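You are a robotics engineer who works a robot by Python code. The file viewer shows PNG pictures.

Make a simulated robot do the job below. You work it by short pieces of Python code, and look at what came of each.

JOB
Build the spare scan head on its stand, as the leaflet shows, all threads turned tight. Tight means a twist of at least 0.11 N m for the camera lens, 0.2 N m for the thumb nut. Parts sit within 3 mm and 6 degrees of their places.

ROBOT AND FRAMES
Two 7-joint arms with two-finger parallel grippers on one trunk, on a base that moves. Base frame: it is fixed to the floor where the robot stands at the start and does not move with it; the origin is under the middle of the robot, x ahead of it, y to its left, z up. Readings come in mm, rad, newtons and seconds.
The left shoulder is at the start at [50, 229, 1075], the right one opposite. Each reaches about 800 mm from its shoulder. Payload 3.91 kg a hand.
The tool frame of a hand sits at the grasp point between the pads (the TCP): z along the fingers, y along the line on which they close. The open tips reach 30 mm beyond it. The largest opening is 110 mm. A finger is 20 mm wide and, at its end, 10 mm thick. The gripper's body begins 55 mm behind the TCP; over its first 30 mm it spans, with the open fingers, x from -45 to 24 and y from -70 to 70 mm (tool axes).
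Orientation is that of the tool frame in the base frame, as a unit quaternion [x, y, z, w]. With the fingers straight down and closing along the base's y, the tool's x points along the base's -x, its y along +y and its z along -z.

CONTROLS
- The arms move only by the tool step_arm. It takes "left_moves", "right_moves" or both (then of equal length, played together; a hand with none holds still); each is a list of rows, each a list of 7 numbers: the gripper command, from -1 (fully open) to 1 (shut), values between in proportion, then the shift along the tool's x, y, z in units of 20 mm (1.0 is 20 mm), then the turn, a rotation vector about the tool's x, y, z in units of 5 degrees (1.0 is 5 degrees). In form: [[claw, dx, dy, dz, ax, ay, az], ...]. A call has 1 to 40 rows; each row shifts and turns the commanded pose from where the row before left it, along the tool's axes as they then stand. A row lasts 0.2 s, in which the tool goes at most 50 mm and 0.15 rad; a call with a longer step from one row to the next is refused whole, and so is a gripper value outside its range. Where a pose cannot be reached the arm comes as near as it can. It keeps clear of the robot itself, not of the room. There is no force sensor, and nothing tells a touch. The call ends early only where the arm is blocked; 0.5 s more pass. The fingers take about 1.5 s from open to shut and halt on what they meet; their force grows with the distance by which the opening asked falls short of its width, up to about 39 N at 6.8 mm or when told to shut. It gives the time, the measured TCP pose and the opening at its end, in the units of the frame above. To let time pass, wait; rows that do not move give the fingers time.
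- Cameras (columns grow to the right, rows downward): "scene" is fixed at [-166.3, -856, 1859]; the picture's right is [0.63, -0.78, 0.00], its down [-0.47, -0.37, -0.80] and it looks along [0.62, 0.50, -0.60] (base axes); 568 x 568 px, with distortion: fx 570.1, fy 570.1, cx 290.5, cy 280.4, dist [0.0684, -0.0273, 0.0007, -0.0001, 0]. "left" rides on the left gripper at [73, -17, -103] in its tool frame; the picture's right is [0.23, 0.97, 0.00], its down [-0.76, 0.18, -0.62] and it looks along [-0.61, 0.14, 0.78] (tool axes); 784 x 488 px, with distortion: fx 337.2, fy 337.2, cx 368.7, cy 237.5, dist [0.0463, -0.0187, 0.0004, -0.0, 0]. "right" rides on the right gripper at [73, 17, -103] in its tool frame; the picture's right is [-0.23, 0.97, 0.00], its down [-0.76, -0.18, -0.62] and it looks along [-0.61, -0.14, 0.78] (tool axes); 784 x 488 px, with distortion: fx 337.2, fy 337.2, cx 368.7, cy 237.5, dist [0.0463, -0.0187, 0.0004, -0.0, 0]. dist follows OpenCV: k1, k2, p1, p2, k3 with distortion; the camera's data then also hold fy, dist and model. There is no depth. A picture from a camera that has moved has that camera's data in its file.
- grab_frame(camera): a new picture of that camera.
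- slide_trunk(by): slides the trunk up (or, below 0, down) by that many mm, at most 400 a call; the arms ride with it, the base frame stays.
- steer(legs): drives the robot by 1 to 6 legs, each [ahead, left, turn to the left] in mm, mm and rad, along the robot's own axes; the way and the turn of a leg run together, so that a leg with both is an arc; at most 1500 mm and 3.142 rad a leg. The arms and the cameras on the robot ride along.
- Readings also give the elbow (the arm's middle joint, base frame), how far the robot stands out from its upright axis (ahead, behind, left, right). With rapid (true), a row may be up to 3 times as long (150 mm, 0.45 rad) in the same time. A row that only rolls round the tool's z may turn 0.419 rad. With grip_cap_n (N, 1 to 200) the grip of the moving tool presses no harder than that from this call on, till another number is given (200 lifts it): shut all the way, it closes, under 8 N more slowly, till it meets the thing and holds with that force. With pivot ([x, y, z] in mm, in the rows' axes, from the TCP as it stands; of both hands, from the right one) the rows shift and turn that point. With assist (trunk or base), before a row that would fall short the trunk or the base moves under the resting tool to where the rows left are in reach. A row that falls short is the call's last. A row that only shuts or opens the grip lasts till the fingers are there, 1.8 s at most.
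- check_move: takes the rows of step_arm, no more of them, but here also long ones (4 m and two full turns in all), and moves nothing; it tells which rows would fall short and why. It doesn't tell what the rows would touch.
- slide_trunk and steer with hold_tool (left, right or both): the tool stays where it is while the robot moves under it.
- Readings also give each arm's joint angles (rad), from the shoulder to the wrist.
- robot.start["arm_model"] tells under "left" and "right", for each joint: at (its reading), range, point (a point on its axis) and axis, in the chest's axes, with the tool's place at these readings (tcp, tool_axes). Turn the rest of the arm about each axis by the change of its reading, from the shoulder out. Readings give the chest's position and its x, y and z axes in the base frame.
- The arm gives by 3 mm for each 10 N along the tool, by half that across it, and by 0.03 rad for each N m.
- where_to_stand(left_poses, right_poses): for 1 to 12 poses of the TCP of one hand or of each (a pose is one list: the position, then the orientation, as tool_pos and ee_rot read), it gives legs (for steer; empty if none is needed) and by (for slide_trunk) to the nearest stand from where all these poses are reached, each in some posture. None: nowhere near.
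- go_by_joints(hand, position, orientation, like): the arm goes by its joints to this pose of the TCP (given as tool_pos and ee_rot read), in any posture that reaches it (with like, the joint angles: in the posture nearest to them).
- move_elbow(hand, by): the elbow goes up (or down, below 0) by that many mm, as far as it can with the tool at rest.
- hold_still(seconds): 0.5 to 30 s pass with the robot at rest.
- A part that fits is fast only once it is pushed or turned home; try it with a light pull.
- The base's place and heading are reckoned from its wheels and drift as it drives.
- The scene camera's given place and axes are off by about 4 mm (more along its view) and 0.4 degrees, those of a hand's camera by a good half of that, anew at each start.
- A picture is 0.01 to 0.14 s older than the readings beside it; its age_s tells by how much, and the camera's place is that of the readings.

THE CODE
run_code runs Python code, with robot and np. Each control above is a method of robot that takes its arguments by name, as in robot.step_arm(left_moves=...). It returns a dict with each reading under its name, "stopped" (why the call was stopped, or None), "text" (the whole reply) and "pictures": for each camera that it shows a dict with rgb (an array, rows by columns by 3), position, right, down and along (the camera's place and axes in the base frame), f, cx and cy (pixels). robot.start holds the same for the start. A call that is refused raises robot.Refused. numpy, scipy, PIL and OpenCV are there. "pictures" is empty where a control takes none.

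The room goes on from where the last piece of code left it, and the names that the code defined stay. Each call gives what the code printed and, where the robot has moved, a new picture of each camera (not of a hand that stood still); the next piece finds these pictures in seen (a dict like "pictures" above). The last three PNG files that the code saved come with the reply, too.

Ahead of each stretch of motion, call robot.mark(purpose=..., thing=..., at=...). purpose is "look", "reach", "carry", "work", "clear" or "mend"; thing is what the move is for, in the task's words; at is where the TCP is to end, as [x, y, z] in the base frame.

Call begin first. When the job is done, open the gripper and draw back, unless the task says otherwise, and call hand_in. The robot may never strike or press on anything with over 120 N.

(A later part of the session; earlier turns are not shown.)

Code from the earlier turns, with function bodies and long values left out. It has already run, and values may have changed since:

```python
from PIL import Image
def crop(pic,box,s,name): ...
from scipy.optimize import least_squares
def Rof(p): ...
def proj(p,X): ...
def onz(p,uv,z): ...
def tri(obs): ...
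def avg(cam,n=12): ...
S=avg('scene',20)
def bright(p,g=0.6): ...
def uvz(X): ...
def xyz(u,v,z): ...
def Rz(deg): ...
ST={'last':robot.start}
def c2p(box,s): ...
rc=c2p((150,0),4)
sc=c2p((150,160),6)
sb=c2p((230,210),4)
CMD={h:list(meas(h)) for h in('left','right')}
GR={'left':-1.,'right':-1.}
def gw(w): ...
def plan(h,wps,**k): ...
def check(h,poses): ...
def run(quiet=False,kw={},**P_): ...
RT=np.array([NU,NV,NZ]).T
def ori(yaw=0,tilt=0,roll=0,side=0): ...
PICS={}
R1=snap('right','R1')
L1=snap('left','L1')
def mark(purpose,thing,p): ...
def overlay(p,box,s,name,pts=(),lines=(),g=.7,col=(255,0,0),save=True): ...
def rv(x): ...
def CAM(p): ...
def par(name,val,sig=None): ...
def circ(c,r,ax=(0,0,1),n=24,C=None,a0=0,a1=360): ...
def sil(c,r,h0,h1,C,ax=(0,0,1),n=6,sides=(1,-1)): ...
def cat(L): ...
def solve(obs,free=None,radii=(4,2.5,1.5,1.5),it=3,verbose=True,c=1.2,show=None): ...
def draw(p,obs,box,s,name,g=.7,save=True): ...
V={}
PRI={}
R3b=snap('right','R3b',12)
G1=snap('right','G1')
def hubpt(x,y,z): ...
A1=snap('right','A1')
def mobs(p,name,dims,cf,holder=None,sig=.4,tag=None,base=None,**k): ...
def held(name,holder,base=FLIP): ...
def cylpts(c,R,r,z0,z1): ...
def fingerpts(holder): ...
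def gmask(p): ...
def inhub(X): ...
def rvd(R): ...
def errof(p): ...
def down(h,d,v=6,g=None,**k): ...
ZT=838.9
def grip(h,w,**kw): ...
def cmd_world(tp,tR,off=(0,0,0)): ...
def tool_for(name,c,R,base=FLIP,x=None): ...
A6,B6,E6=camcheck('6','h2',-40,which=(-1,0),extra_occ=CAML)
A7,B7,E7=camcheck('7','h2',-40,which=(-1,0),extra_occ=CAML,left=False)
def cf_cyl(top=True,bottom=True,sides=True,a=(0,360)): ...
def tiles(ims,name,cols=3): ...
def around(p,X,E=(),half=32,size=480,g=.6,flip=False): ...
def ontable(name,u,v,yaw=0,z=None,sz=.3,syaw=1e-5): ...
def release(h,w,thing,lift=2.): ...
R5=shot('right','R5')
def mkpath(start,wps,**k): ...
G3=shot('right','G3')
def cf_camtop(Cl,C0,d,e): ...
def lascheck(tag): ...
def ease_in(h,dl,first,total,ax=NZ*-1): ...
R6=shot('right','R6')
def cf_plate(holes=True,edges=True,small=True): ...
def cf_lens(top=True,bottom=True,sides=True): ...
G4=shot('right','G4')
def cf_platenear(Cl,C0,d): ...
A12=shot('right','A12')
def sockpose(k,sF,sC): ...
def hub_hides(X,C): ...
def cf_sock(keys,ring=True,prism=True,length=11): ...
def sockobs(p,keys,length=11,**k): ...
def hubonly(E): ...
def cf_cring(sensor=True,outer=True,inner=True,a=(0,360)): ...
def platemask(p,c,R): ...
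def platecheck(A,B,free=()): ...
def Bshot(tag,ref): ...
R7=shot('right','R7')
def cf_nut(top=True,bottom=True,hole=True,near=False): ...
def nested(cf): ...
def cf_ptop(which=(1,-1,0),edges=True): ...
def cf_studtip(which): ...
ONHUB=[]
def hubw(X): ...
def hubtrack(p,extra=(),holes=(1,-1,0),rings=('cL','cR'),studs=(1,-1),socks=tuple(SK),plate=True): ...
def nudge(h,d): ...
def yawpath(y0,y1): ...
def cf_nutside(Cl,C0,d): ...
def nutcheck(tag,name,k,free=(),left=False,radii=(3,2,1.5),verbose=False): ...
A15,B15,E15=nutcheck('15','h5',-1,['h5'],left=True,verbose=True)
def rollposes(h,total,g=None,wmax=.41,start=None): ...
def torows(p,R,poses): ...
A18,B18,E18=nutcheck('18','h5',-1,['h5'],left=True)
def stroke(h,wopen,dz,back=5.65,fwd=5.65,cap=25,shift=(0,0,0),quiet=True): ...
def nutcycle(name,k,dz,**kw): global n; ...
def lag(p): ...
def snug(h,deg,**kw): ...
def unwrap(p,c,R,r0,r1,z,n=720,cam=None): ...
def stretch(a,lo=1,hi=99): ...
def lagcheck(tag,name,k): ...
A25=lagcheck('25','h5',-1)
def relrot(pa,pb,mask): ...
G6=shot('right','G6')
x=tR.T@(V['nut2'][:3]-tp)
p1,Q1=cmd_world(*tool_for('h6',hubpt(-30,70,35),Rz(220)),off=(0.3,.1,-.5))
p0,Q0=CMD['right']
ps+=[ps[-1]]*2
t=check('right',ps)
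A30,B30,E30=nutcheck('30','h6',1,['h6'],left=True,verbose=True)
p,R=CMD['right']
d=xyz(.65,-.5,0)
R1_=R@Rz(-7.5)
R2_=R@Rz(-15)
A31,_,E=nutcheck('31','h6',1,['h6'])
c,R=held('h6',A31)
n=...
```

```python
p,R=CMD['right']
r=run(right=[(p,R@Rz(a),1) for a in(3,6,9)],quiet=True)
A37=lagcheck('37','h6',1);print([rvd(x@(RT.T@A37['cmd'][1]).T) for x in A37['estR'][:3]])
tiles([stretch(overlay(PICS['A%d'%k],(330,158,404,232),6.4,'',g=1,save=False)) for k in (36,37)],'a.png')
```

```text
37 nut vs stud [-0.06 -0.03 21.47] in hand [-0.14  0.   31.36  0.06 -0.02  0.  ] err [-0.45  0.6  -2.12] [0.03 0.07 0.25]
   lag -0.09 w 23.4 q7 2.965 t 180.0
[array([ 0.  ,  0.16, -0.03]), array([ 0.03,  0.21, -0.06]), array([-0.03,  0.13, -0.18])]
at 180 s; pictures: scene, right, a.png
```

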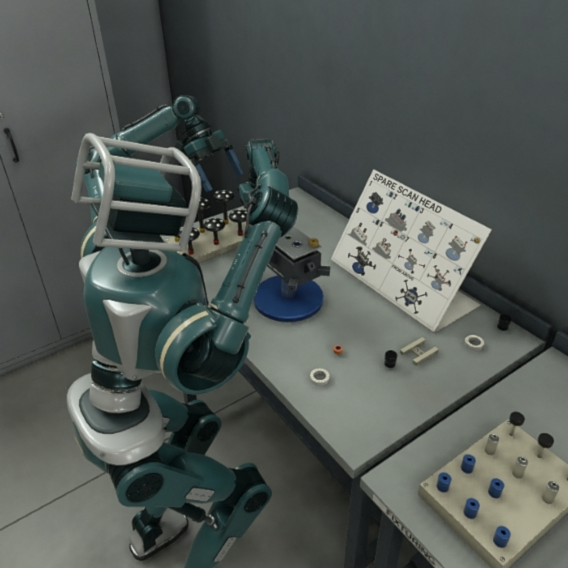

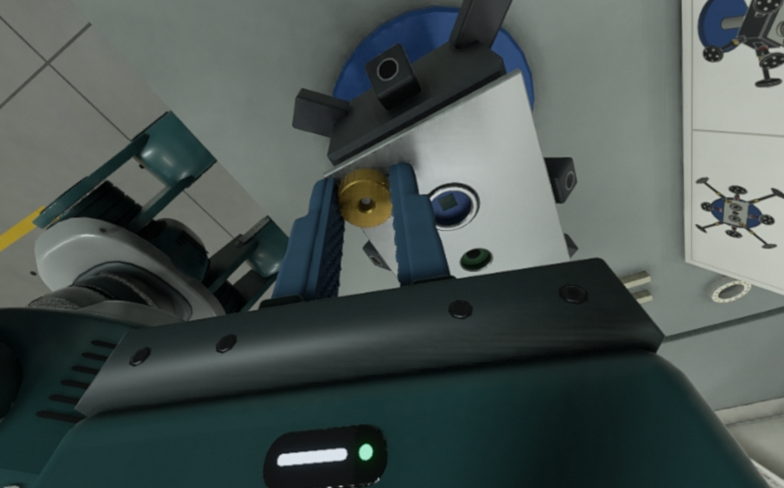

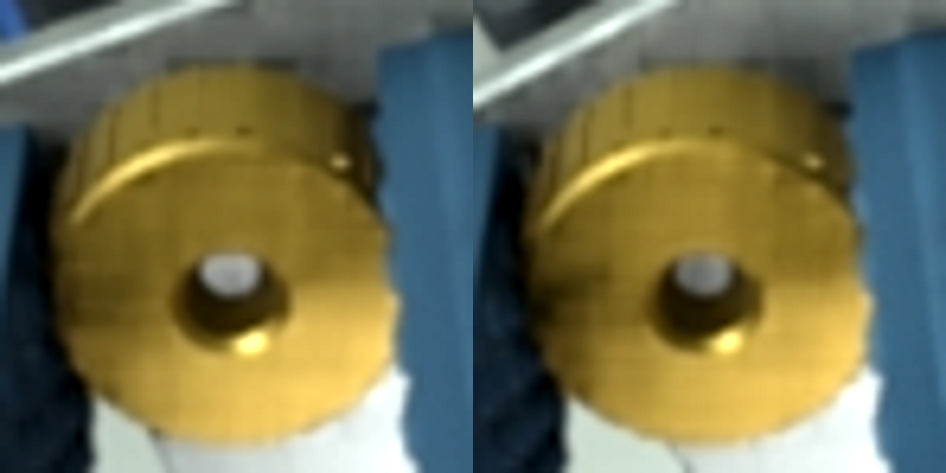

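```python
r=stroke('right',32,0,back=3.6,fwd=1.4,cap=200);n=38
A=lagcheck(str(n),'h6',1);n+=1
while lag(A)<.15 and A['q'][6]<2.2 and not ST['last']['stopped']:
    run(right=rollposes('right',.7),quiet=True);A=lagcheck(str(n),'h6',1);n+=1
tiles([stretch(overlay(PICS['A%d'%k],(330,158,404,232),6.4,'',g=1,save=False)) for k in range(37,n)],'a.png')
```

```text
38 nut vs stud [ 0.24  0.03 21.18] in hand [-0.94 -0.09 33.95 -0.04  0.76  0.  ] err [-1.14  0.42  0.18] [-0.19  0.01  0.5 ]
   lag -0.35 w 23.4 q7 0.927 t 184.7
39 nut vs stud [ 0.28  0.13 21.02] in hand [-0.91 -0.06 33.85 -0.07  0.58  0.  ] err [-0.93  1.15 -0.08] [-0.25  0.17  1.1 ]
   lag -0.07 w 23.4 q7 1.581 t 185.6
40 nut vs stud [-0.87  0.92 21.68] in hand [-0.83  0.   33.49 -0.04  0.18  0.  ] err [-1.75  2.09  0.21] [0.08 0.03 0.39]
   lag 0.07 w 23.4 q7 2.234 t 186.5
at 186 s; pictures: scene, right, a.png
```

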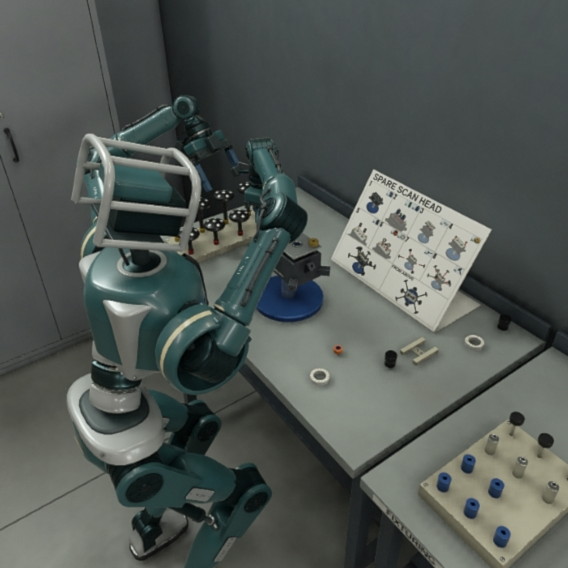

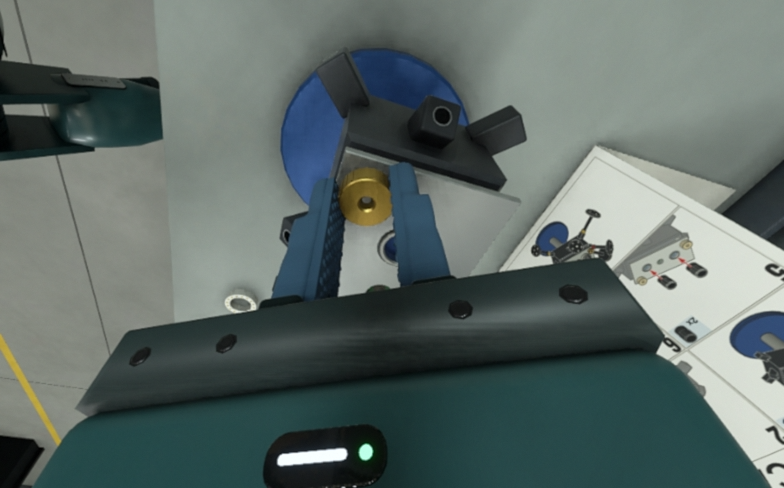

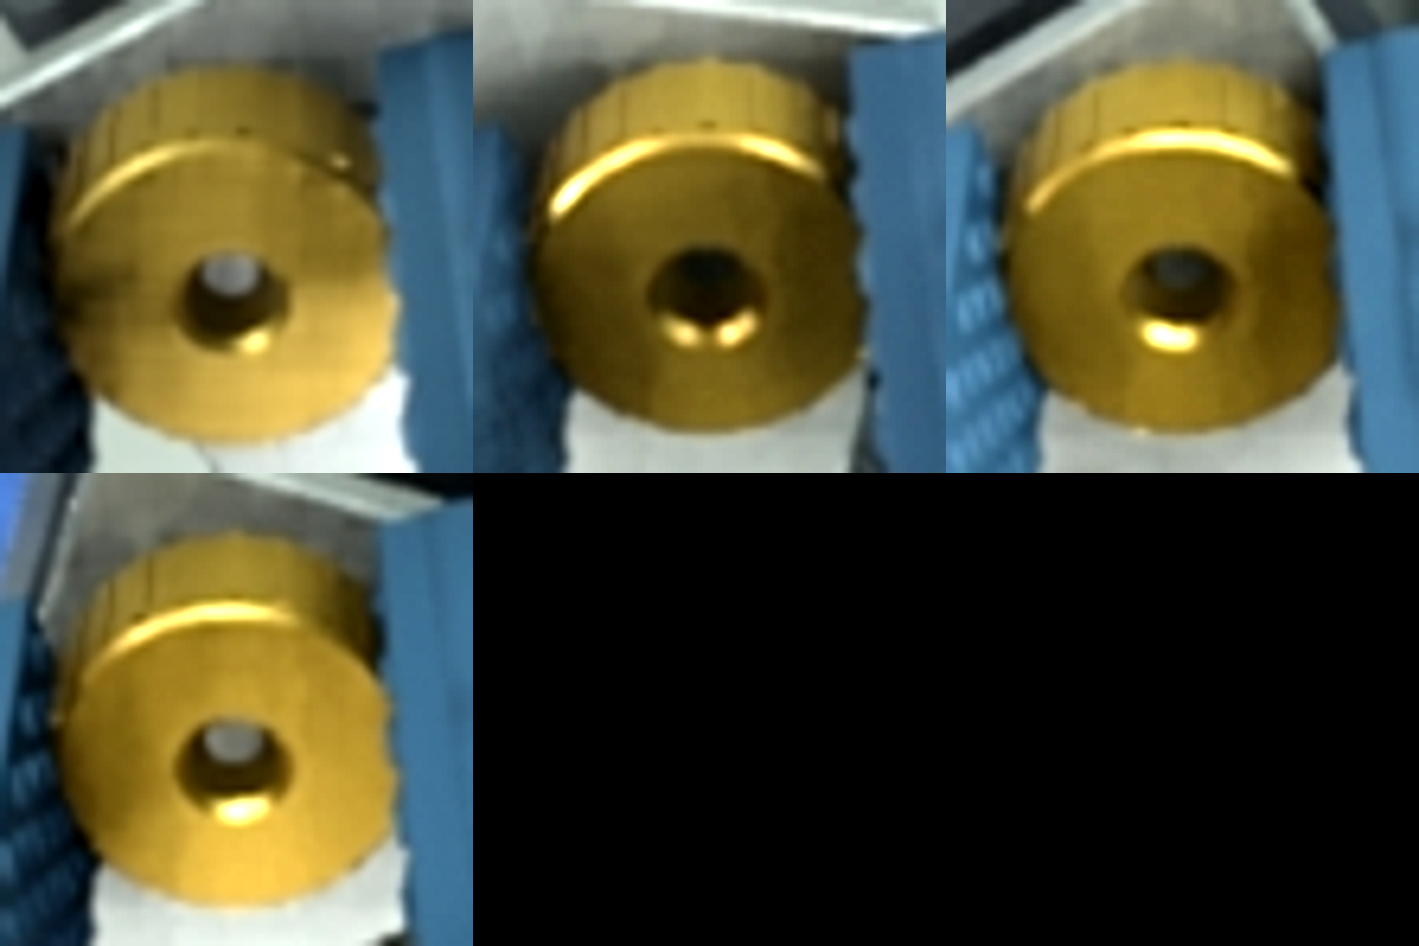

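```python
p,R=CMD['right']
r=run(right=[(p,R@Rz(a),1) for a in(6,14,22,29,34)],quiet=True)
A41=lagcheck('41','h6',1);print([rvd(x@(RT.T@A41['cmd'][1]).T) for x in A41['estR'][:3]],A41['est'])
B41=Bshot('41',B30);c,R=held('h6',A41);Eb=hubtrack(B41,[cylpts(c,R,12.6,-2,14.2)]+fingerpts(A41),holes=(),rings=(),studs=());solve(Eb,free=['d_B41'],radii=(3,2,1.5));print(errof(B41),errof(B30))
tiles([stretch(overlay(PICS['A%d'%k],(330,158,404,232),6.4,'',g=1,save=False)) for k in (40,41)]+[around(B41,hubpt(-30,70,26),(),30,473,flip=True,g=.9)],'a.png')
```

```text
41 nut vs stud [ 0.22  0.58 22.12] in hand [-0.38  0.05 33.06  0.09  0.06  0.  ] err [-0.31  1.26  0.24] [ 0.37 -0.06  0.84]
   lag 0.27 w 23.4 q7 2.777 t 187.8
[array([0.16, 0.02, 0.29]), array([0.2 , 0.06, 0.32]), array([0.18, 0.06, 0.22])] [[ 758.63  233.2  1082.3 ]
 [ 758.25  233.25 1081.95]
 [ 759.11  233.66 1084.39]
 [ 759.    233.09 1082.34]]
d_B41 [ 0.11  0.54 -0.2  -0.06  0.02 -0.09] +- [0.23 0.2  0.24 0.04 0.05 0.04]
B41/plate n15 0.30; B41/sock n109 0.42; B41/sring n46 0.25
(array([ 1.1 ,  1.31, -0.44]), array([ 0.22, -0.16, -0.15])) (array([ 1.19,  0.93, -0.5 ]), array([ 0.21, -0.18, -0.13]))
at 188 s; pictures: scene, right, a.png
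```

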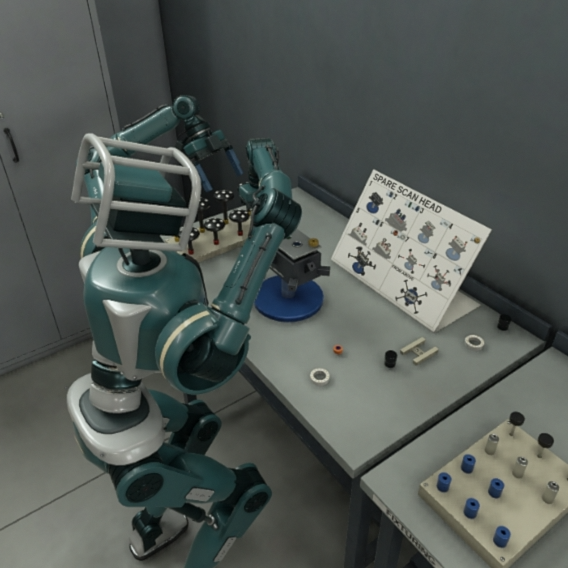

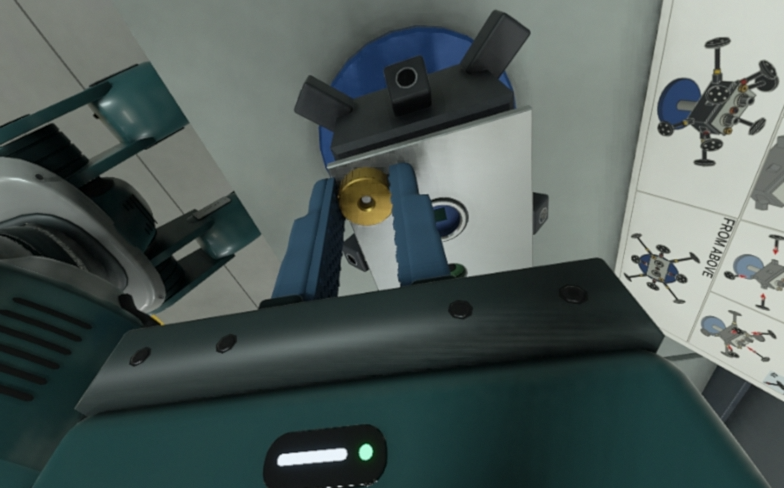

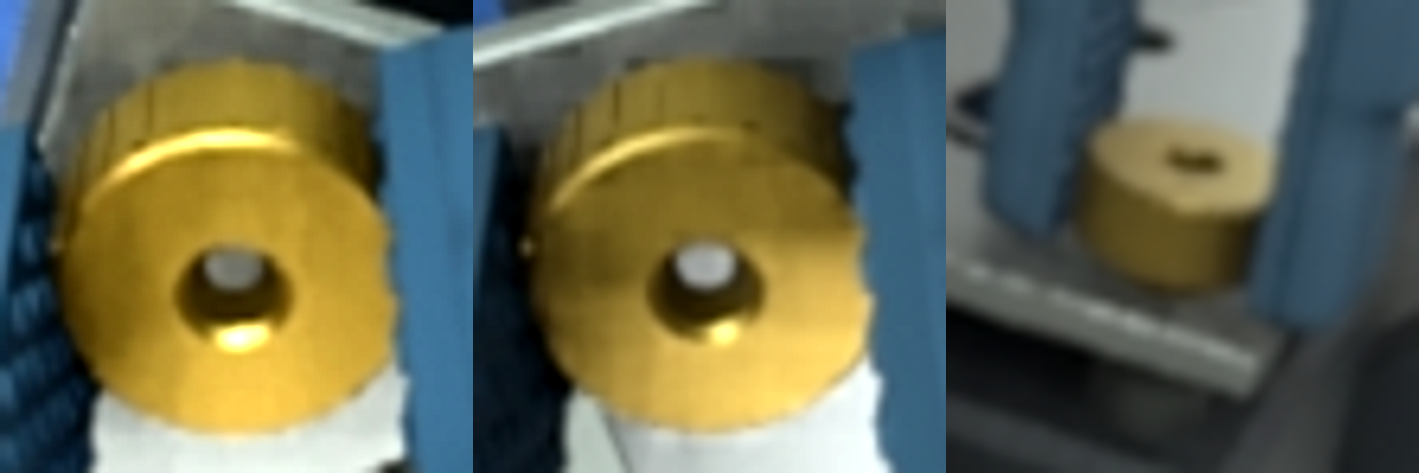

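```python
p,R=CMD['right']
r=run(right=[(p,R@Rz(a),1) for a in(3.5,7,10,10)],quiet=True)
A42=lagcheck('42','h6',1)
mark('clear','thumb nut',CMD['right'][0]+[0,0,45])
p,R=CMD['right'];r=run(right=[(p,R,gw(40))]*2,quiet=True)
A43=lagcheck('43','h6',1)
m=np.zeros((488,784),np.uint8);m[:400,620:]=1;m[:330,:260]=1;m&=1-gmask(A42);m&=1-gmask(A43)
print('hand turned on release (tool axes)',relrot(A42,A43,m))
```

```text
42 nut vs stud [ 0.11  0.03 21.47] in hand [-0.55  0.08 33.61 -0.04 -0.09  0.  ] err [-0.43  0.87  0.12] [ 0.38 -0.22  0.45]
   lag 0.24 w 23.4 q7 2.934 t 188.7
43 nut vs stud [ 0.16 -0.02 21.39] in hand [ 0.29 -0.39 33.38 -0.16 -0.12  0.  ] err [-0.08  0.06 -0.19] [ 0.1  -0.12 -0.21]
   lag -0.18 w 40.4 q7 2.939 t 190.1
hand turned on release (tool axes) (array([-0.05, -0.27,  0.64]), 155, np.float64(0.20129814783017388))
at 190 s; pictures: scene, right
```

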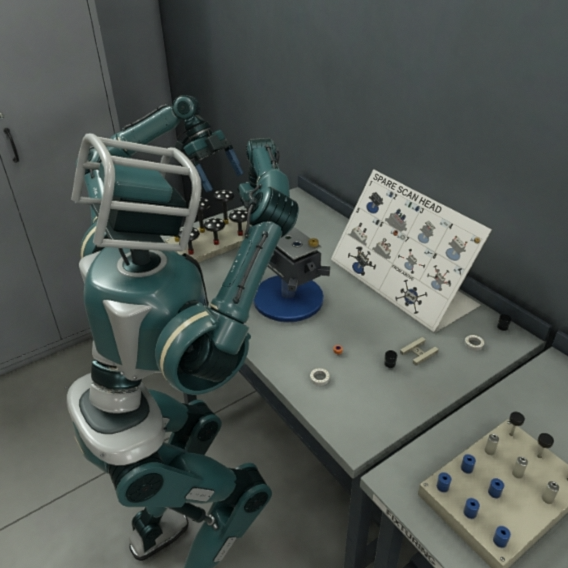

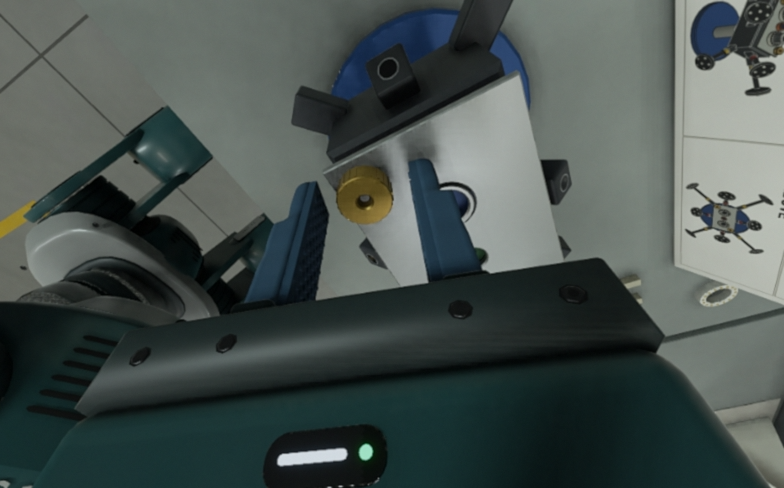

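```python
mark('work','thumb nut',CMD['right'][0])
p,R=CMD['right'];Rb=R@Rz(-45)
r=run(right=rollposes('right',-np.radians(45))+[(p,Rb,1)]+[(p,Rb@Rz(a),1) for a in(8,20,32,40,44,44)],quiet=True)
A44=lagcheck('44','h6',1)
mark('clear','thumb nut',CMD['right'][0]+[0,0,45])
p,R=CMD['right'];r=run(right=[(p,R,gw(46))],quiet=True)
A45=lagcheck('45','h6',1)
m=np.zeros((488,784),np.uint8);m[:400,620:]=1;m[:330,:260]=1;m&=1-gmask(A44);m&=1-gmask(A45)
print('hand turned on release (tool axes)',relrot(A44,A45,m))
ONHUB.append(cylpts(np.array([-30,70,20.]),np.eye(3),12.6,0,15.5))
tiles([around(p_,V['lens1'][:3]+[0,0,18],(),h_,g=.45,flip=f_) for p_,h_,f_ in((G4,75,True),(G1,75,True),(G3,60,True),(A15,32,True),(A30,32,True),(R3b,55,True))],'a.png')
```

```text
44 nut vs stud [ 0.01  0.14 21.56] in hand [-0.09  0.03 32.46  0.03  0.15  0.  ] err [-0.44  0.71 -0.94] [0.07 0.05 0.41]
   lag 0.40 w 23.9 q7 2.909 t 193.2
45 nut vs stud [ 0.16  0.28 21.86] in hand [-0.08 -0.29 33.21 -0.09  0.15  0.  ] err [0.02 0.76 0.12] [ 0.07  0.06 -0.12]
   lag -0.07 w 46.0 q7 2.916 t 194.1
hand turned on release (tool axes) (array([-0.19, -0.02,  0.5 ]), 182, np.float64(0.24473935505513797))
at 194 s; pictures: scene, right, a.png
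```

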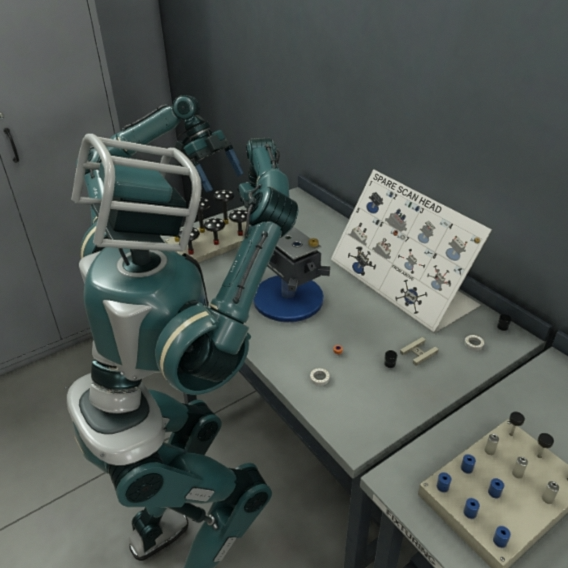

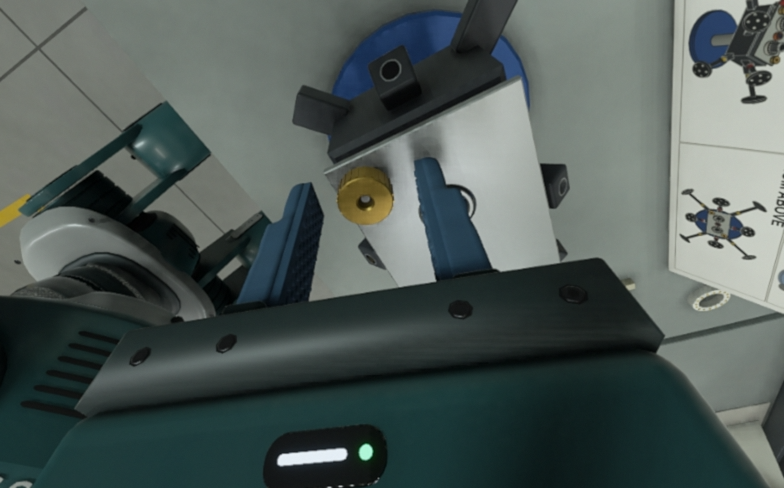

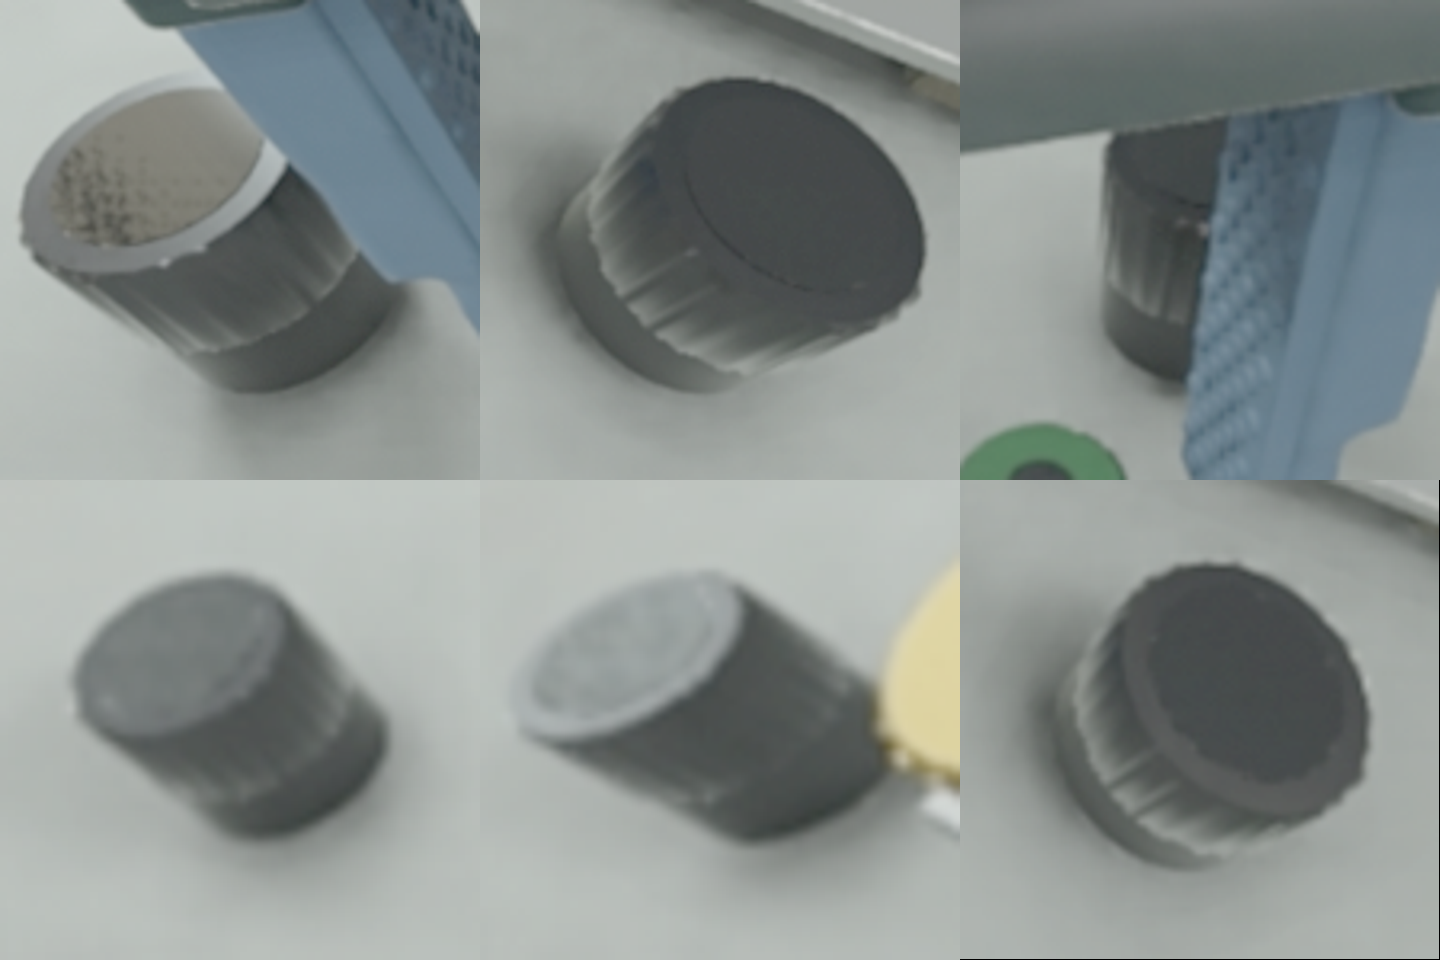

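```python
S2=avg('scene',12)
crop(bright(S2,.7),(40,230,330,568),3,'a.png')
Image.fromarray(np.vstack([np.hstack([bright(PICS[k],.55) for k in ks]) for ks in(('A18','A40'),('A25','A38'))])).save('b.png')
for p,uvs in((R1,[(150,2.5)]),(G6,[(440,110),(600,228)]),(A12,[(615,10),(580,240)]),(R7,[(575,12),(460,180)])):
    print(p['name'],[onz(CAM(p),q,ZT) for q in uvs])
X,e=tri([(CAM(R3b),(88,356)),(CAM(R1),rc(648,1180)),(CAM(G1),(20,410)),(CAM(R5),(10,362))]);print('lens2',X,e)
print(onz(CAM(R3b),(99,340),ZT+4))
tiles([around(p_,[1190,-270,857],(),h_,g=.45,flip=f_) for p_,h_,f_ in((R1,30,True),(R3b,45,True),(G1,45,True),(R5,45,True),(A1,32,True),(L1,32,True))],'c.png')
```

```text
R1 [array([ 576.11, -295.75,  838.9 ])]
G6 [array([ 573.77, -255.92,  838.9 ]), array([ 568.  , -148.37,  838.9 ])]
A12 [array([571.07, 161.6 , 838.9 ]), array([557.57, 425.17, 838.9 ])]
R7 [array([ 577.92, -297.14,  838.9 ]), array([ 572.41, -211.33,  838.9 ])]
lens2 [1175.44 -262.23  858.44] [array([ 4.6, -2.2]), array([ 0.7, -0. ]), array([-5.7, -2.6]), array([-3.6,  4.4])]
[1175.26 -265.02  842.9 ]
at 194 s; pictures: a.png, b.png, c.png
```

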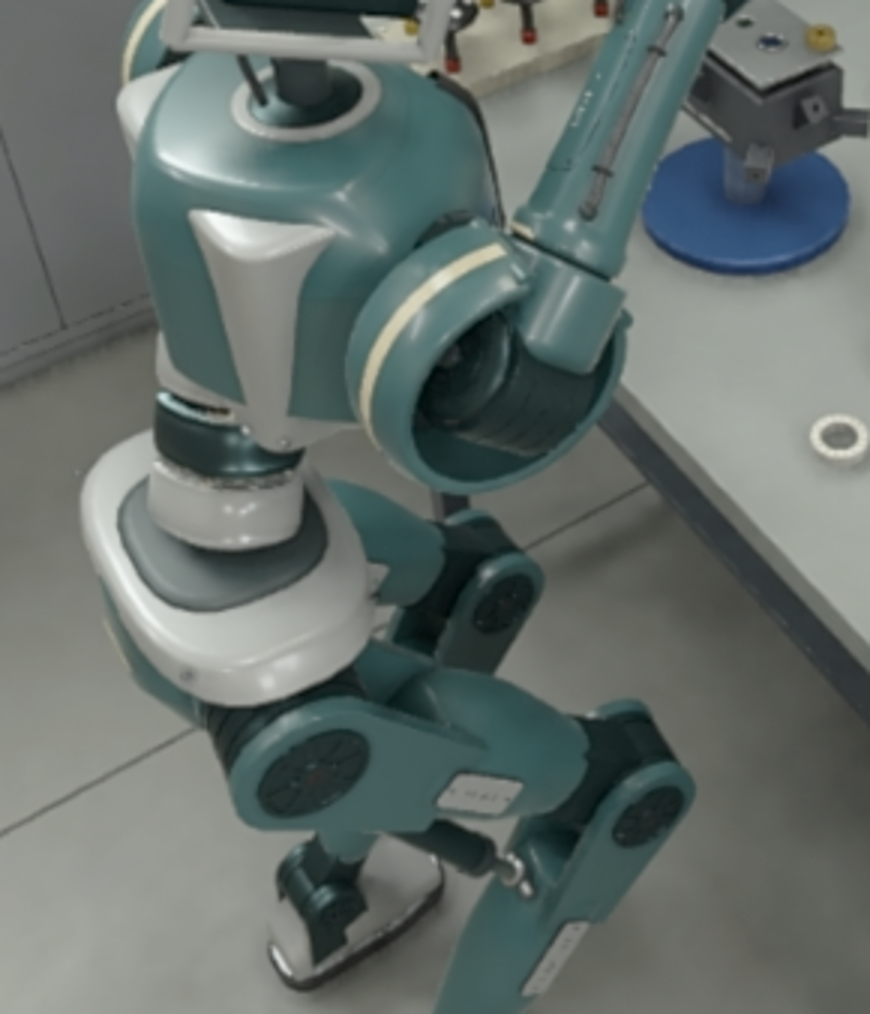

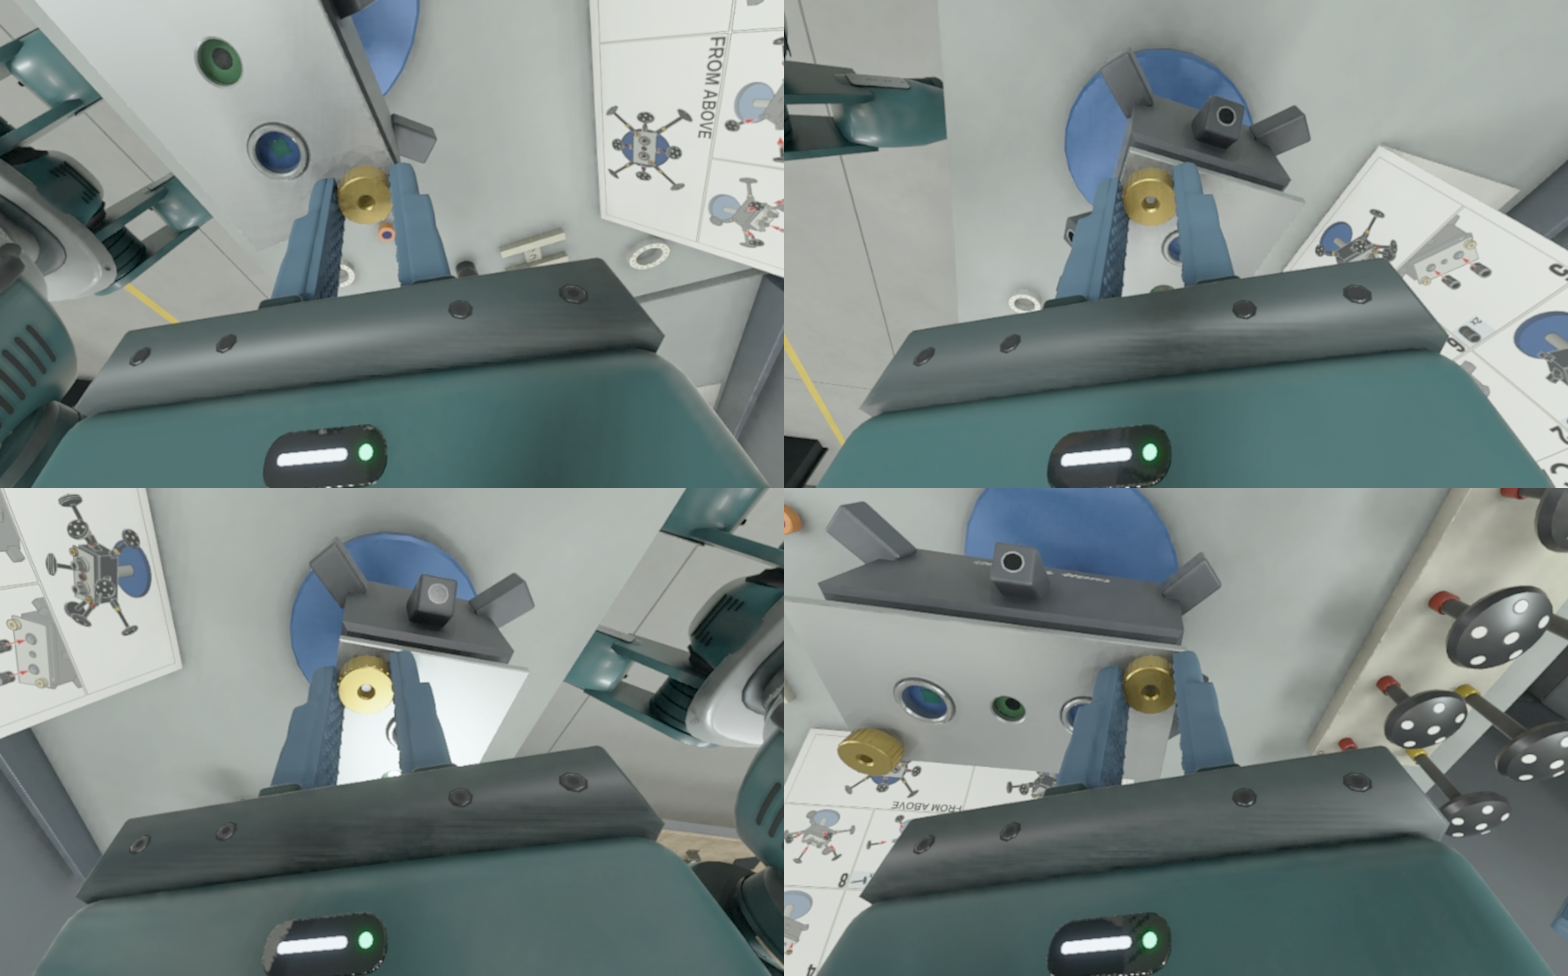

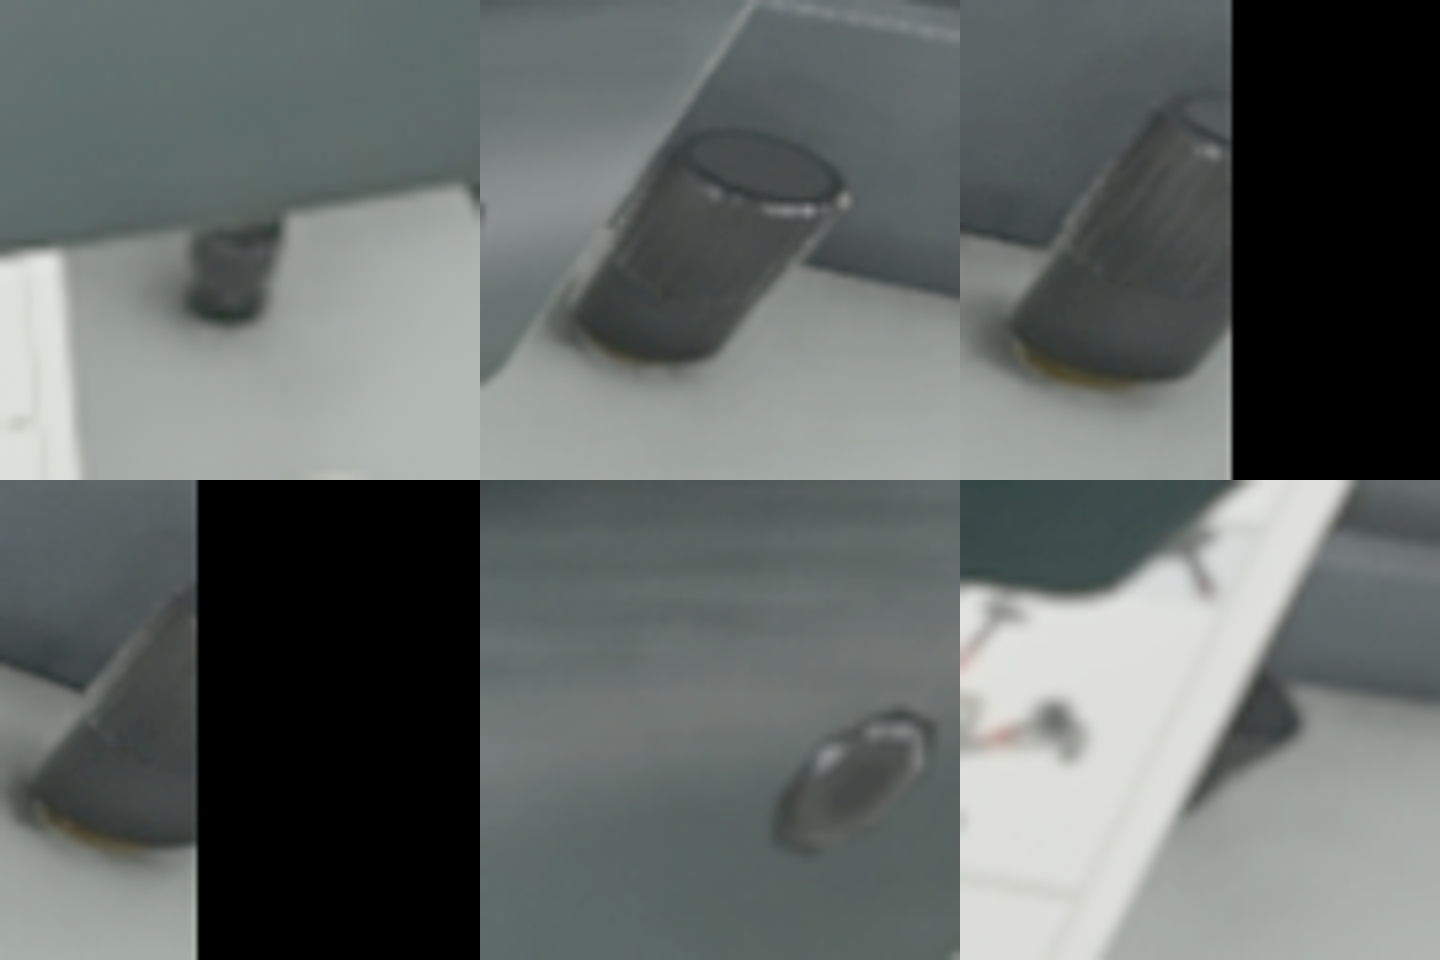

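```python
ob=[(hubpt(-45,-85,-1),sc(862,625)),(hubpt(-45,85,-1),sc(640,457)),(hubpt(45,85,-1),sc(797,394)),(hubpt(45,-85,-1),sc(1027,558)),(hubpt(0,0,0),sc(827,502)),(hubpt(-62.8,0,-12.9),sc(713,573)),(hubpt(0,-102.8,-12.9),sc(971,636)),(hubpt(-62.6,-102.7,-56.7),sc(852,771)),
 (V['nut1'][:3]+[0,0,14.5],sb(364,764)),(V['nut2'][:3]+[0,0,14.5],sb(427,841)),(V['laser'][:3]+[0,0,37.6],sb(614,639)),(V['cam1'][:3]+[0,0,40],sb(543,501)),(V['cam2'][:3]+[0,0,40],sb(590,810)),(V['plate'][:3],sb(759,552)),(V['orangeP'],sb(433,551))]
def scam(x,rgb=None):
    d=dict(S);d['position']=uvz(S['position'])+x[:3];M=rv(x[3:])@RT.T@Rof(S);d['right'],d['down'],d['along']=M.T
    if rgb is not None: d['rgb']=rgb
    return d
s=least_squares(lambda x:np.r_[np.concatenate([proj(scam(x),X)[0]-uv for X,uv in ob])/.4,x[:2]/25,x[2]/5,x[3:5]/.4,x[5]/1],np.zeros(6));SX=s.x;print(SX,np.abs(s.fun[:-6]*.4).max())
SC=scam(SX)
for n_,uv in dict(tnr=(353,472),tfr=(549,344),tfl=(298,187),leafL=(331.3,259.3),leafR=(433.7,331.5),leafback=(480,305)).items(): print(n_,onz(SC,uv,ZT))
print('lens2',onz(SC,sb(1099,434),ZT+36),'ring2',onz(SC,sb(978,525),ZT+12))
e3=c2p((40,230),3)
print('pelvis screw',tri([(CAM(A18),(106,268)),(CAM(A25),(714,212))]))
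print('R knee plate',tri([(CAM(A18),(172,178)),(CAM(A25),(601,141))]), [onz(SC,e3(647,815),z) for z in(400,450,500,550)])
print('R hip',[onz(SC,e3(313,772),z) for z in(550,600,650,700)])
print('pelvis front',[onz(SC,e3(373,610),z) for z in(680,720,760,800)])
print('waist',[onz(SC,e3(303,500),z) for z in(780,820,860)])
print('chest front',[onz(SC,e3(495,190),z) for z in(1000,1050,1100)])
crop(bright(S,.6),(440,250,568,400),7,'a.png')
Image.fromarray(np.vstack([np.hstack([bright(PICS[k],.5) for k in ks]) for ks in(('A1','A18'),('A27','B1'))])).save('b.png')
```

```text
[-7.1  -5.83 -0.25 -0.04  0.31  0.14] 0.7496745960973499
tnr [ 571.61 -373.84  838.9 ]
tfr [1224.92 -374.76  838.9 ]
tfl [1210.65  694.5   838.9 ]
leafL [1012.73  245.86  838.9 ]
leafR [1022.5  -173.03  838.9 ]
leafback [1208.35 -170.62  838.9 ]
lens2 [1176.07 -267.46  874.9 ] ring2 [1068.15 -265.38  850.9 ]
pelvis screw (array([ 614.37,   90.51, 1017.  ]), [array([-2.4,  1.8]), array([-3.3, -1.7])])
R knee plate (array([609.55,  98.43, 893.12]), [array([-0.9,  0.5]), array([-1. , -0.5])]) [array([508.15, -70.5 , 400.  ]), array([492.89, -98.08, 450.  ]), array([ 477.63, -125.66,  500.  ]), array([ 462.36, -153.23,  550.  ])]
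R hip [array([253.6 ,  47.87, 550.  ]), array([246.31,  12.61, 600.  ]), array([239.03, -22.64, 650.  ]), array([231.74, -57.9 , 700.  ])]
pelvis front [array([337.04,  68.51, 680.  ]), array([327.74,  36.49, 720.  ]), array([318.44,   4.47, 760.  ]), array([309.13, -27.55, 800.  ])]
waist [array([315.23, 123.82, 780.  ]), array([305.88,  86.78, 820.  ]), array([296.52,  49.75, 860.  ])]
chest front [array([ 523.07,  136.9 , 1000.  ]), array([ 496.28,   77.98, 1050.  ]), array([ 469.48,   19.06, 1100.  ])]
at 194 s; pictures: a.png, b.png
```

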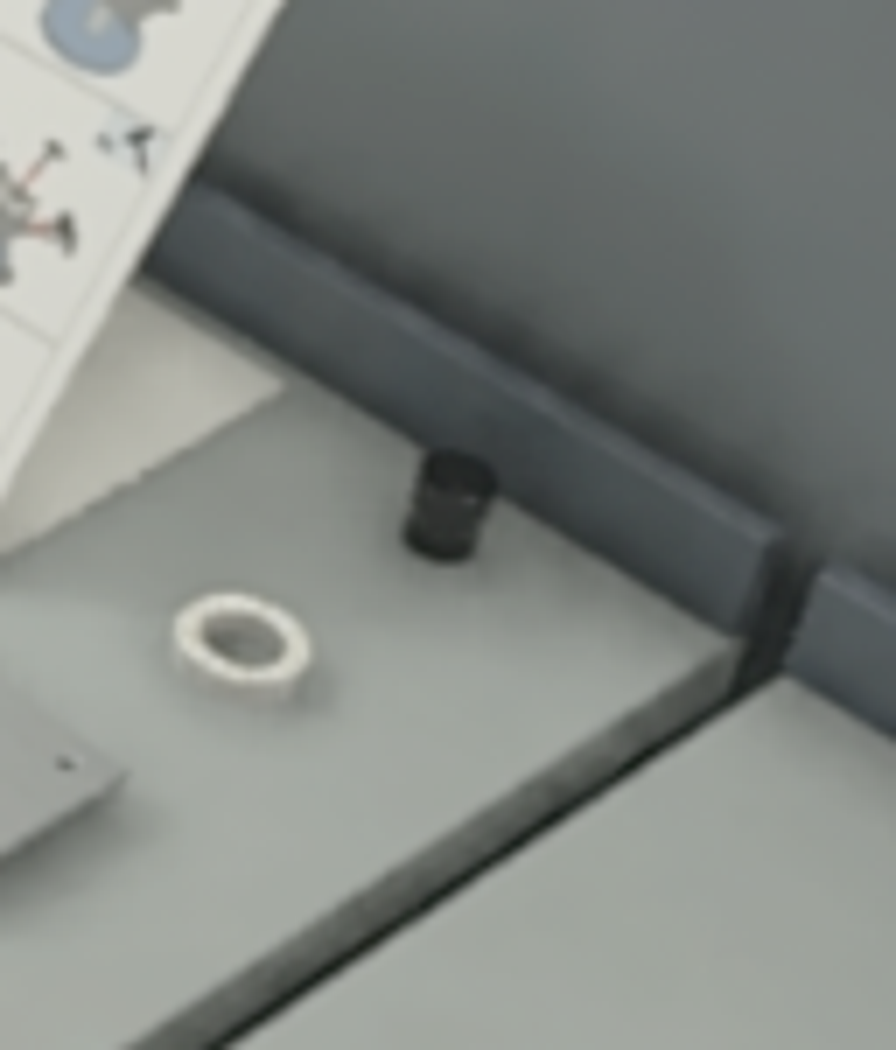

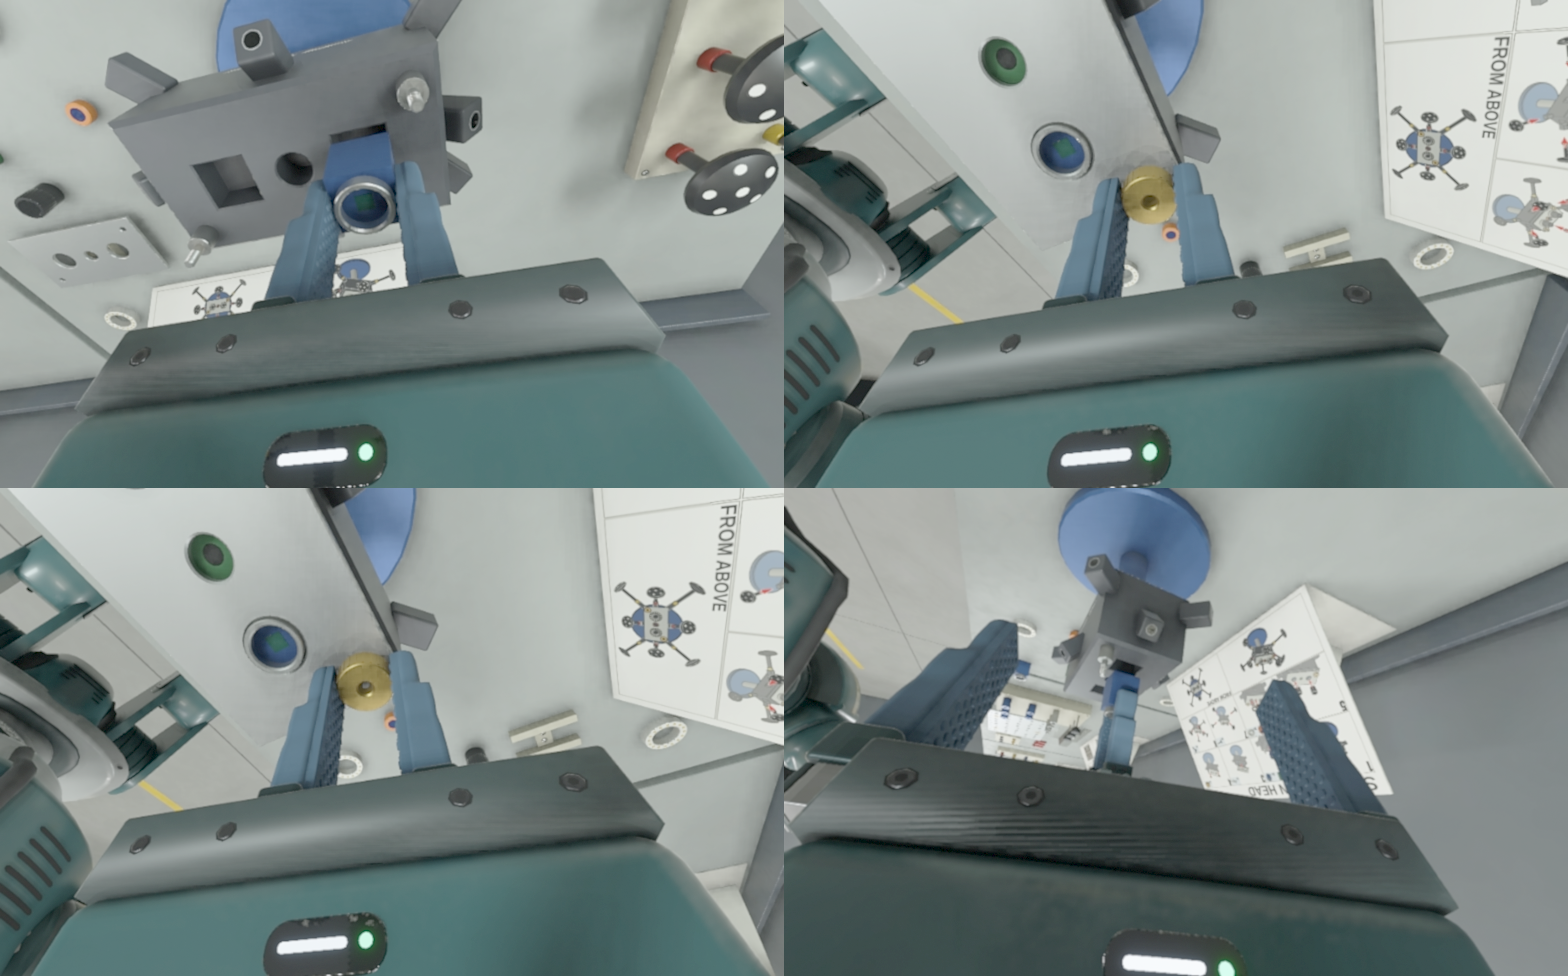

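```python
def cf_lens(top=True,bottom=True,sides=True,glass=False,near=False):
    """d: barrel dia, height, knurl dia, barrel's foot, glass dia"""
    def cf(Cl,C0,d):
        L=[]
        if top: L.append(circ((0,0,d[1]),d[0]/2,n=14,C=Cl,a0=105,a1=255))
        if near: L.append(circ((0,0,d[1]),d[0]/2,n=10,C=Cl,a0=-60,a1=60))
        if glass: L.append(circ((0,0,d[1]),d[4]/2,n=16,C=Cl))
        if bottom: L+=[circ((0,0,d[3]),d[0]/2,n=14,C=Cl,a0=-70,a1=70),sil((0,0,0),d[0]/2,d[3]+2,d[3]+9,Cl,n=3)]
        if sides: L.append(sil((0,0,0),d[2]/2,d[1]-17,d[1]-3,Cl,n=5))
        return cat(L)
    return cf
par('lensd',[28,36,29,4,22],[2,3,2,2,2]);V['lens1'][2]=ZT
EN=[mobs(p,'lens1',['lensd'],cf_lens(glass=p in(R3b,R6,G4) if False else p['name'] in('R3b','R6','G4'))) for p in(R1,L1,R6,G4,R3b,G1,A1,A6,A7,A15)]
solve(EN,free=['lens1','lensd'],radii=(3,2,1.5))
tiles([around(p_,V['lens1'][:3]+[0,0,18],EN,h_,g=.45,flip=True) for p_,h_ in((G4,75),(G1,75),(R6,60),(A15,32),(A6,32),(R3b,55))],'a.png')
p0,Q0=CMD['right'];c=V['lens1']
tg=(xyz(c[0]-.4,c[1]+.4,892),ori(45),gw(46),18)
ps=plan('right',[(p0+[0,0,45],ori(-122),gw(46),25),(xyz(810,-40,1130),ori(-50),gw(46)),(xyz(c[0],c[1],1010),ori(25),gw(46)),(tg[0]+[0,0,40],ori(45),gw(46)),tg],blend=50,w=.147)
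print(len(ps),check('right',ps))
```

```text
lens1 [ 843.7  -194.3   838.89    0.      0.      0.  ] +- [0.02 0.03 0.3  0.   0.   0.  ]
lensd [27.41 37.21 28.81  3.2  21.87] +- [0.06 0.3  0.07 0.31 0.09]
R1/lens1 n44 0.37; L1/lens1 n40 0.49; R6/lens1 n37 0.74; G4/lens1 n35 0.53; R3b/lens1 n55 0.67; G1/lens1 n43 0.70; A1/lens1 n44 0.33; A6/lens1 n44 0.30; A7/lens1 n44 0.31; A15/lens1 n44 0.25
26 every row is in reach
at 194 s; pictures: scene, a.png
```

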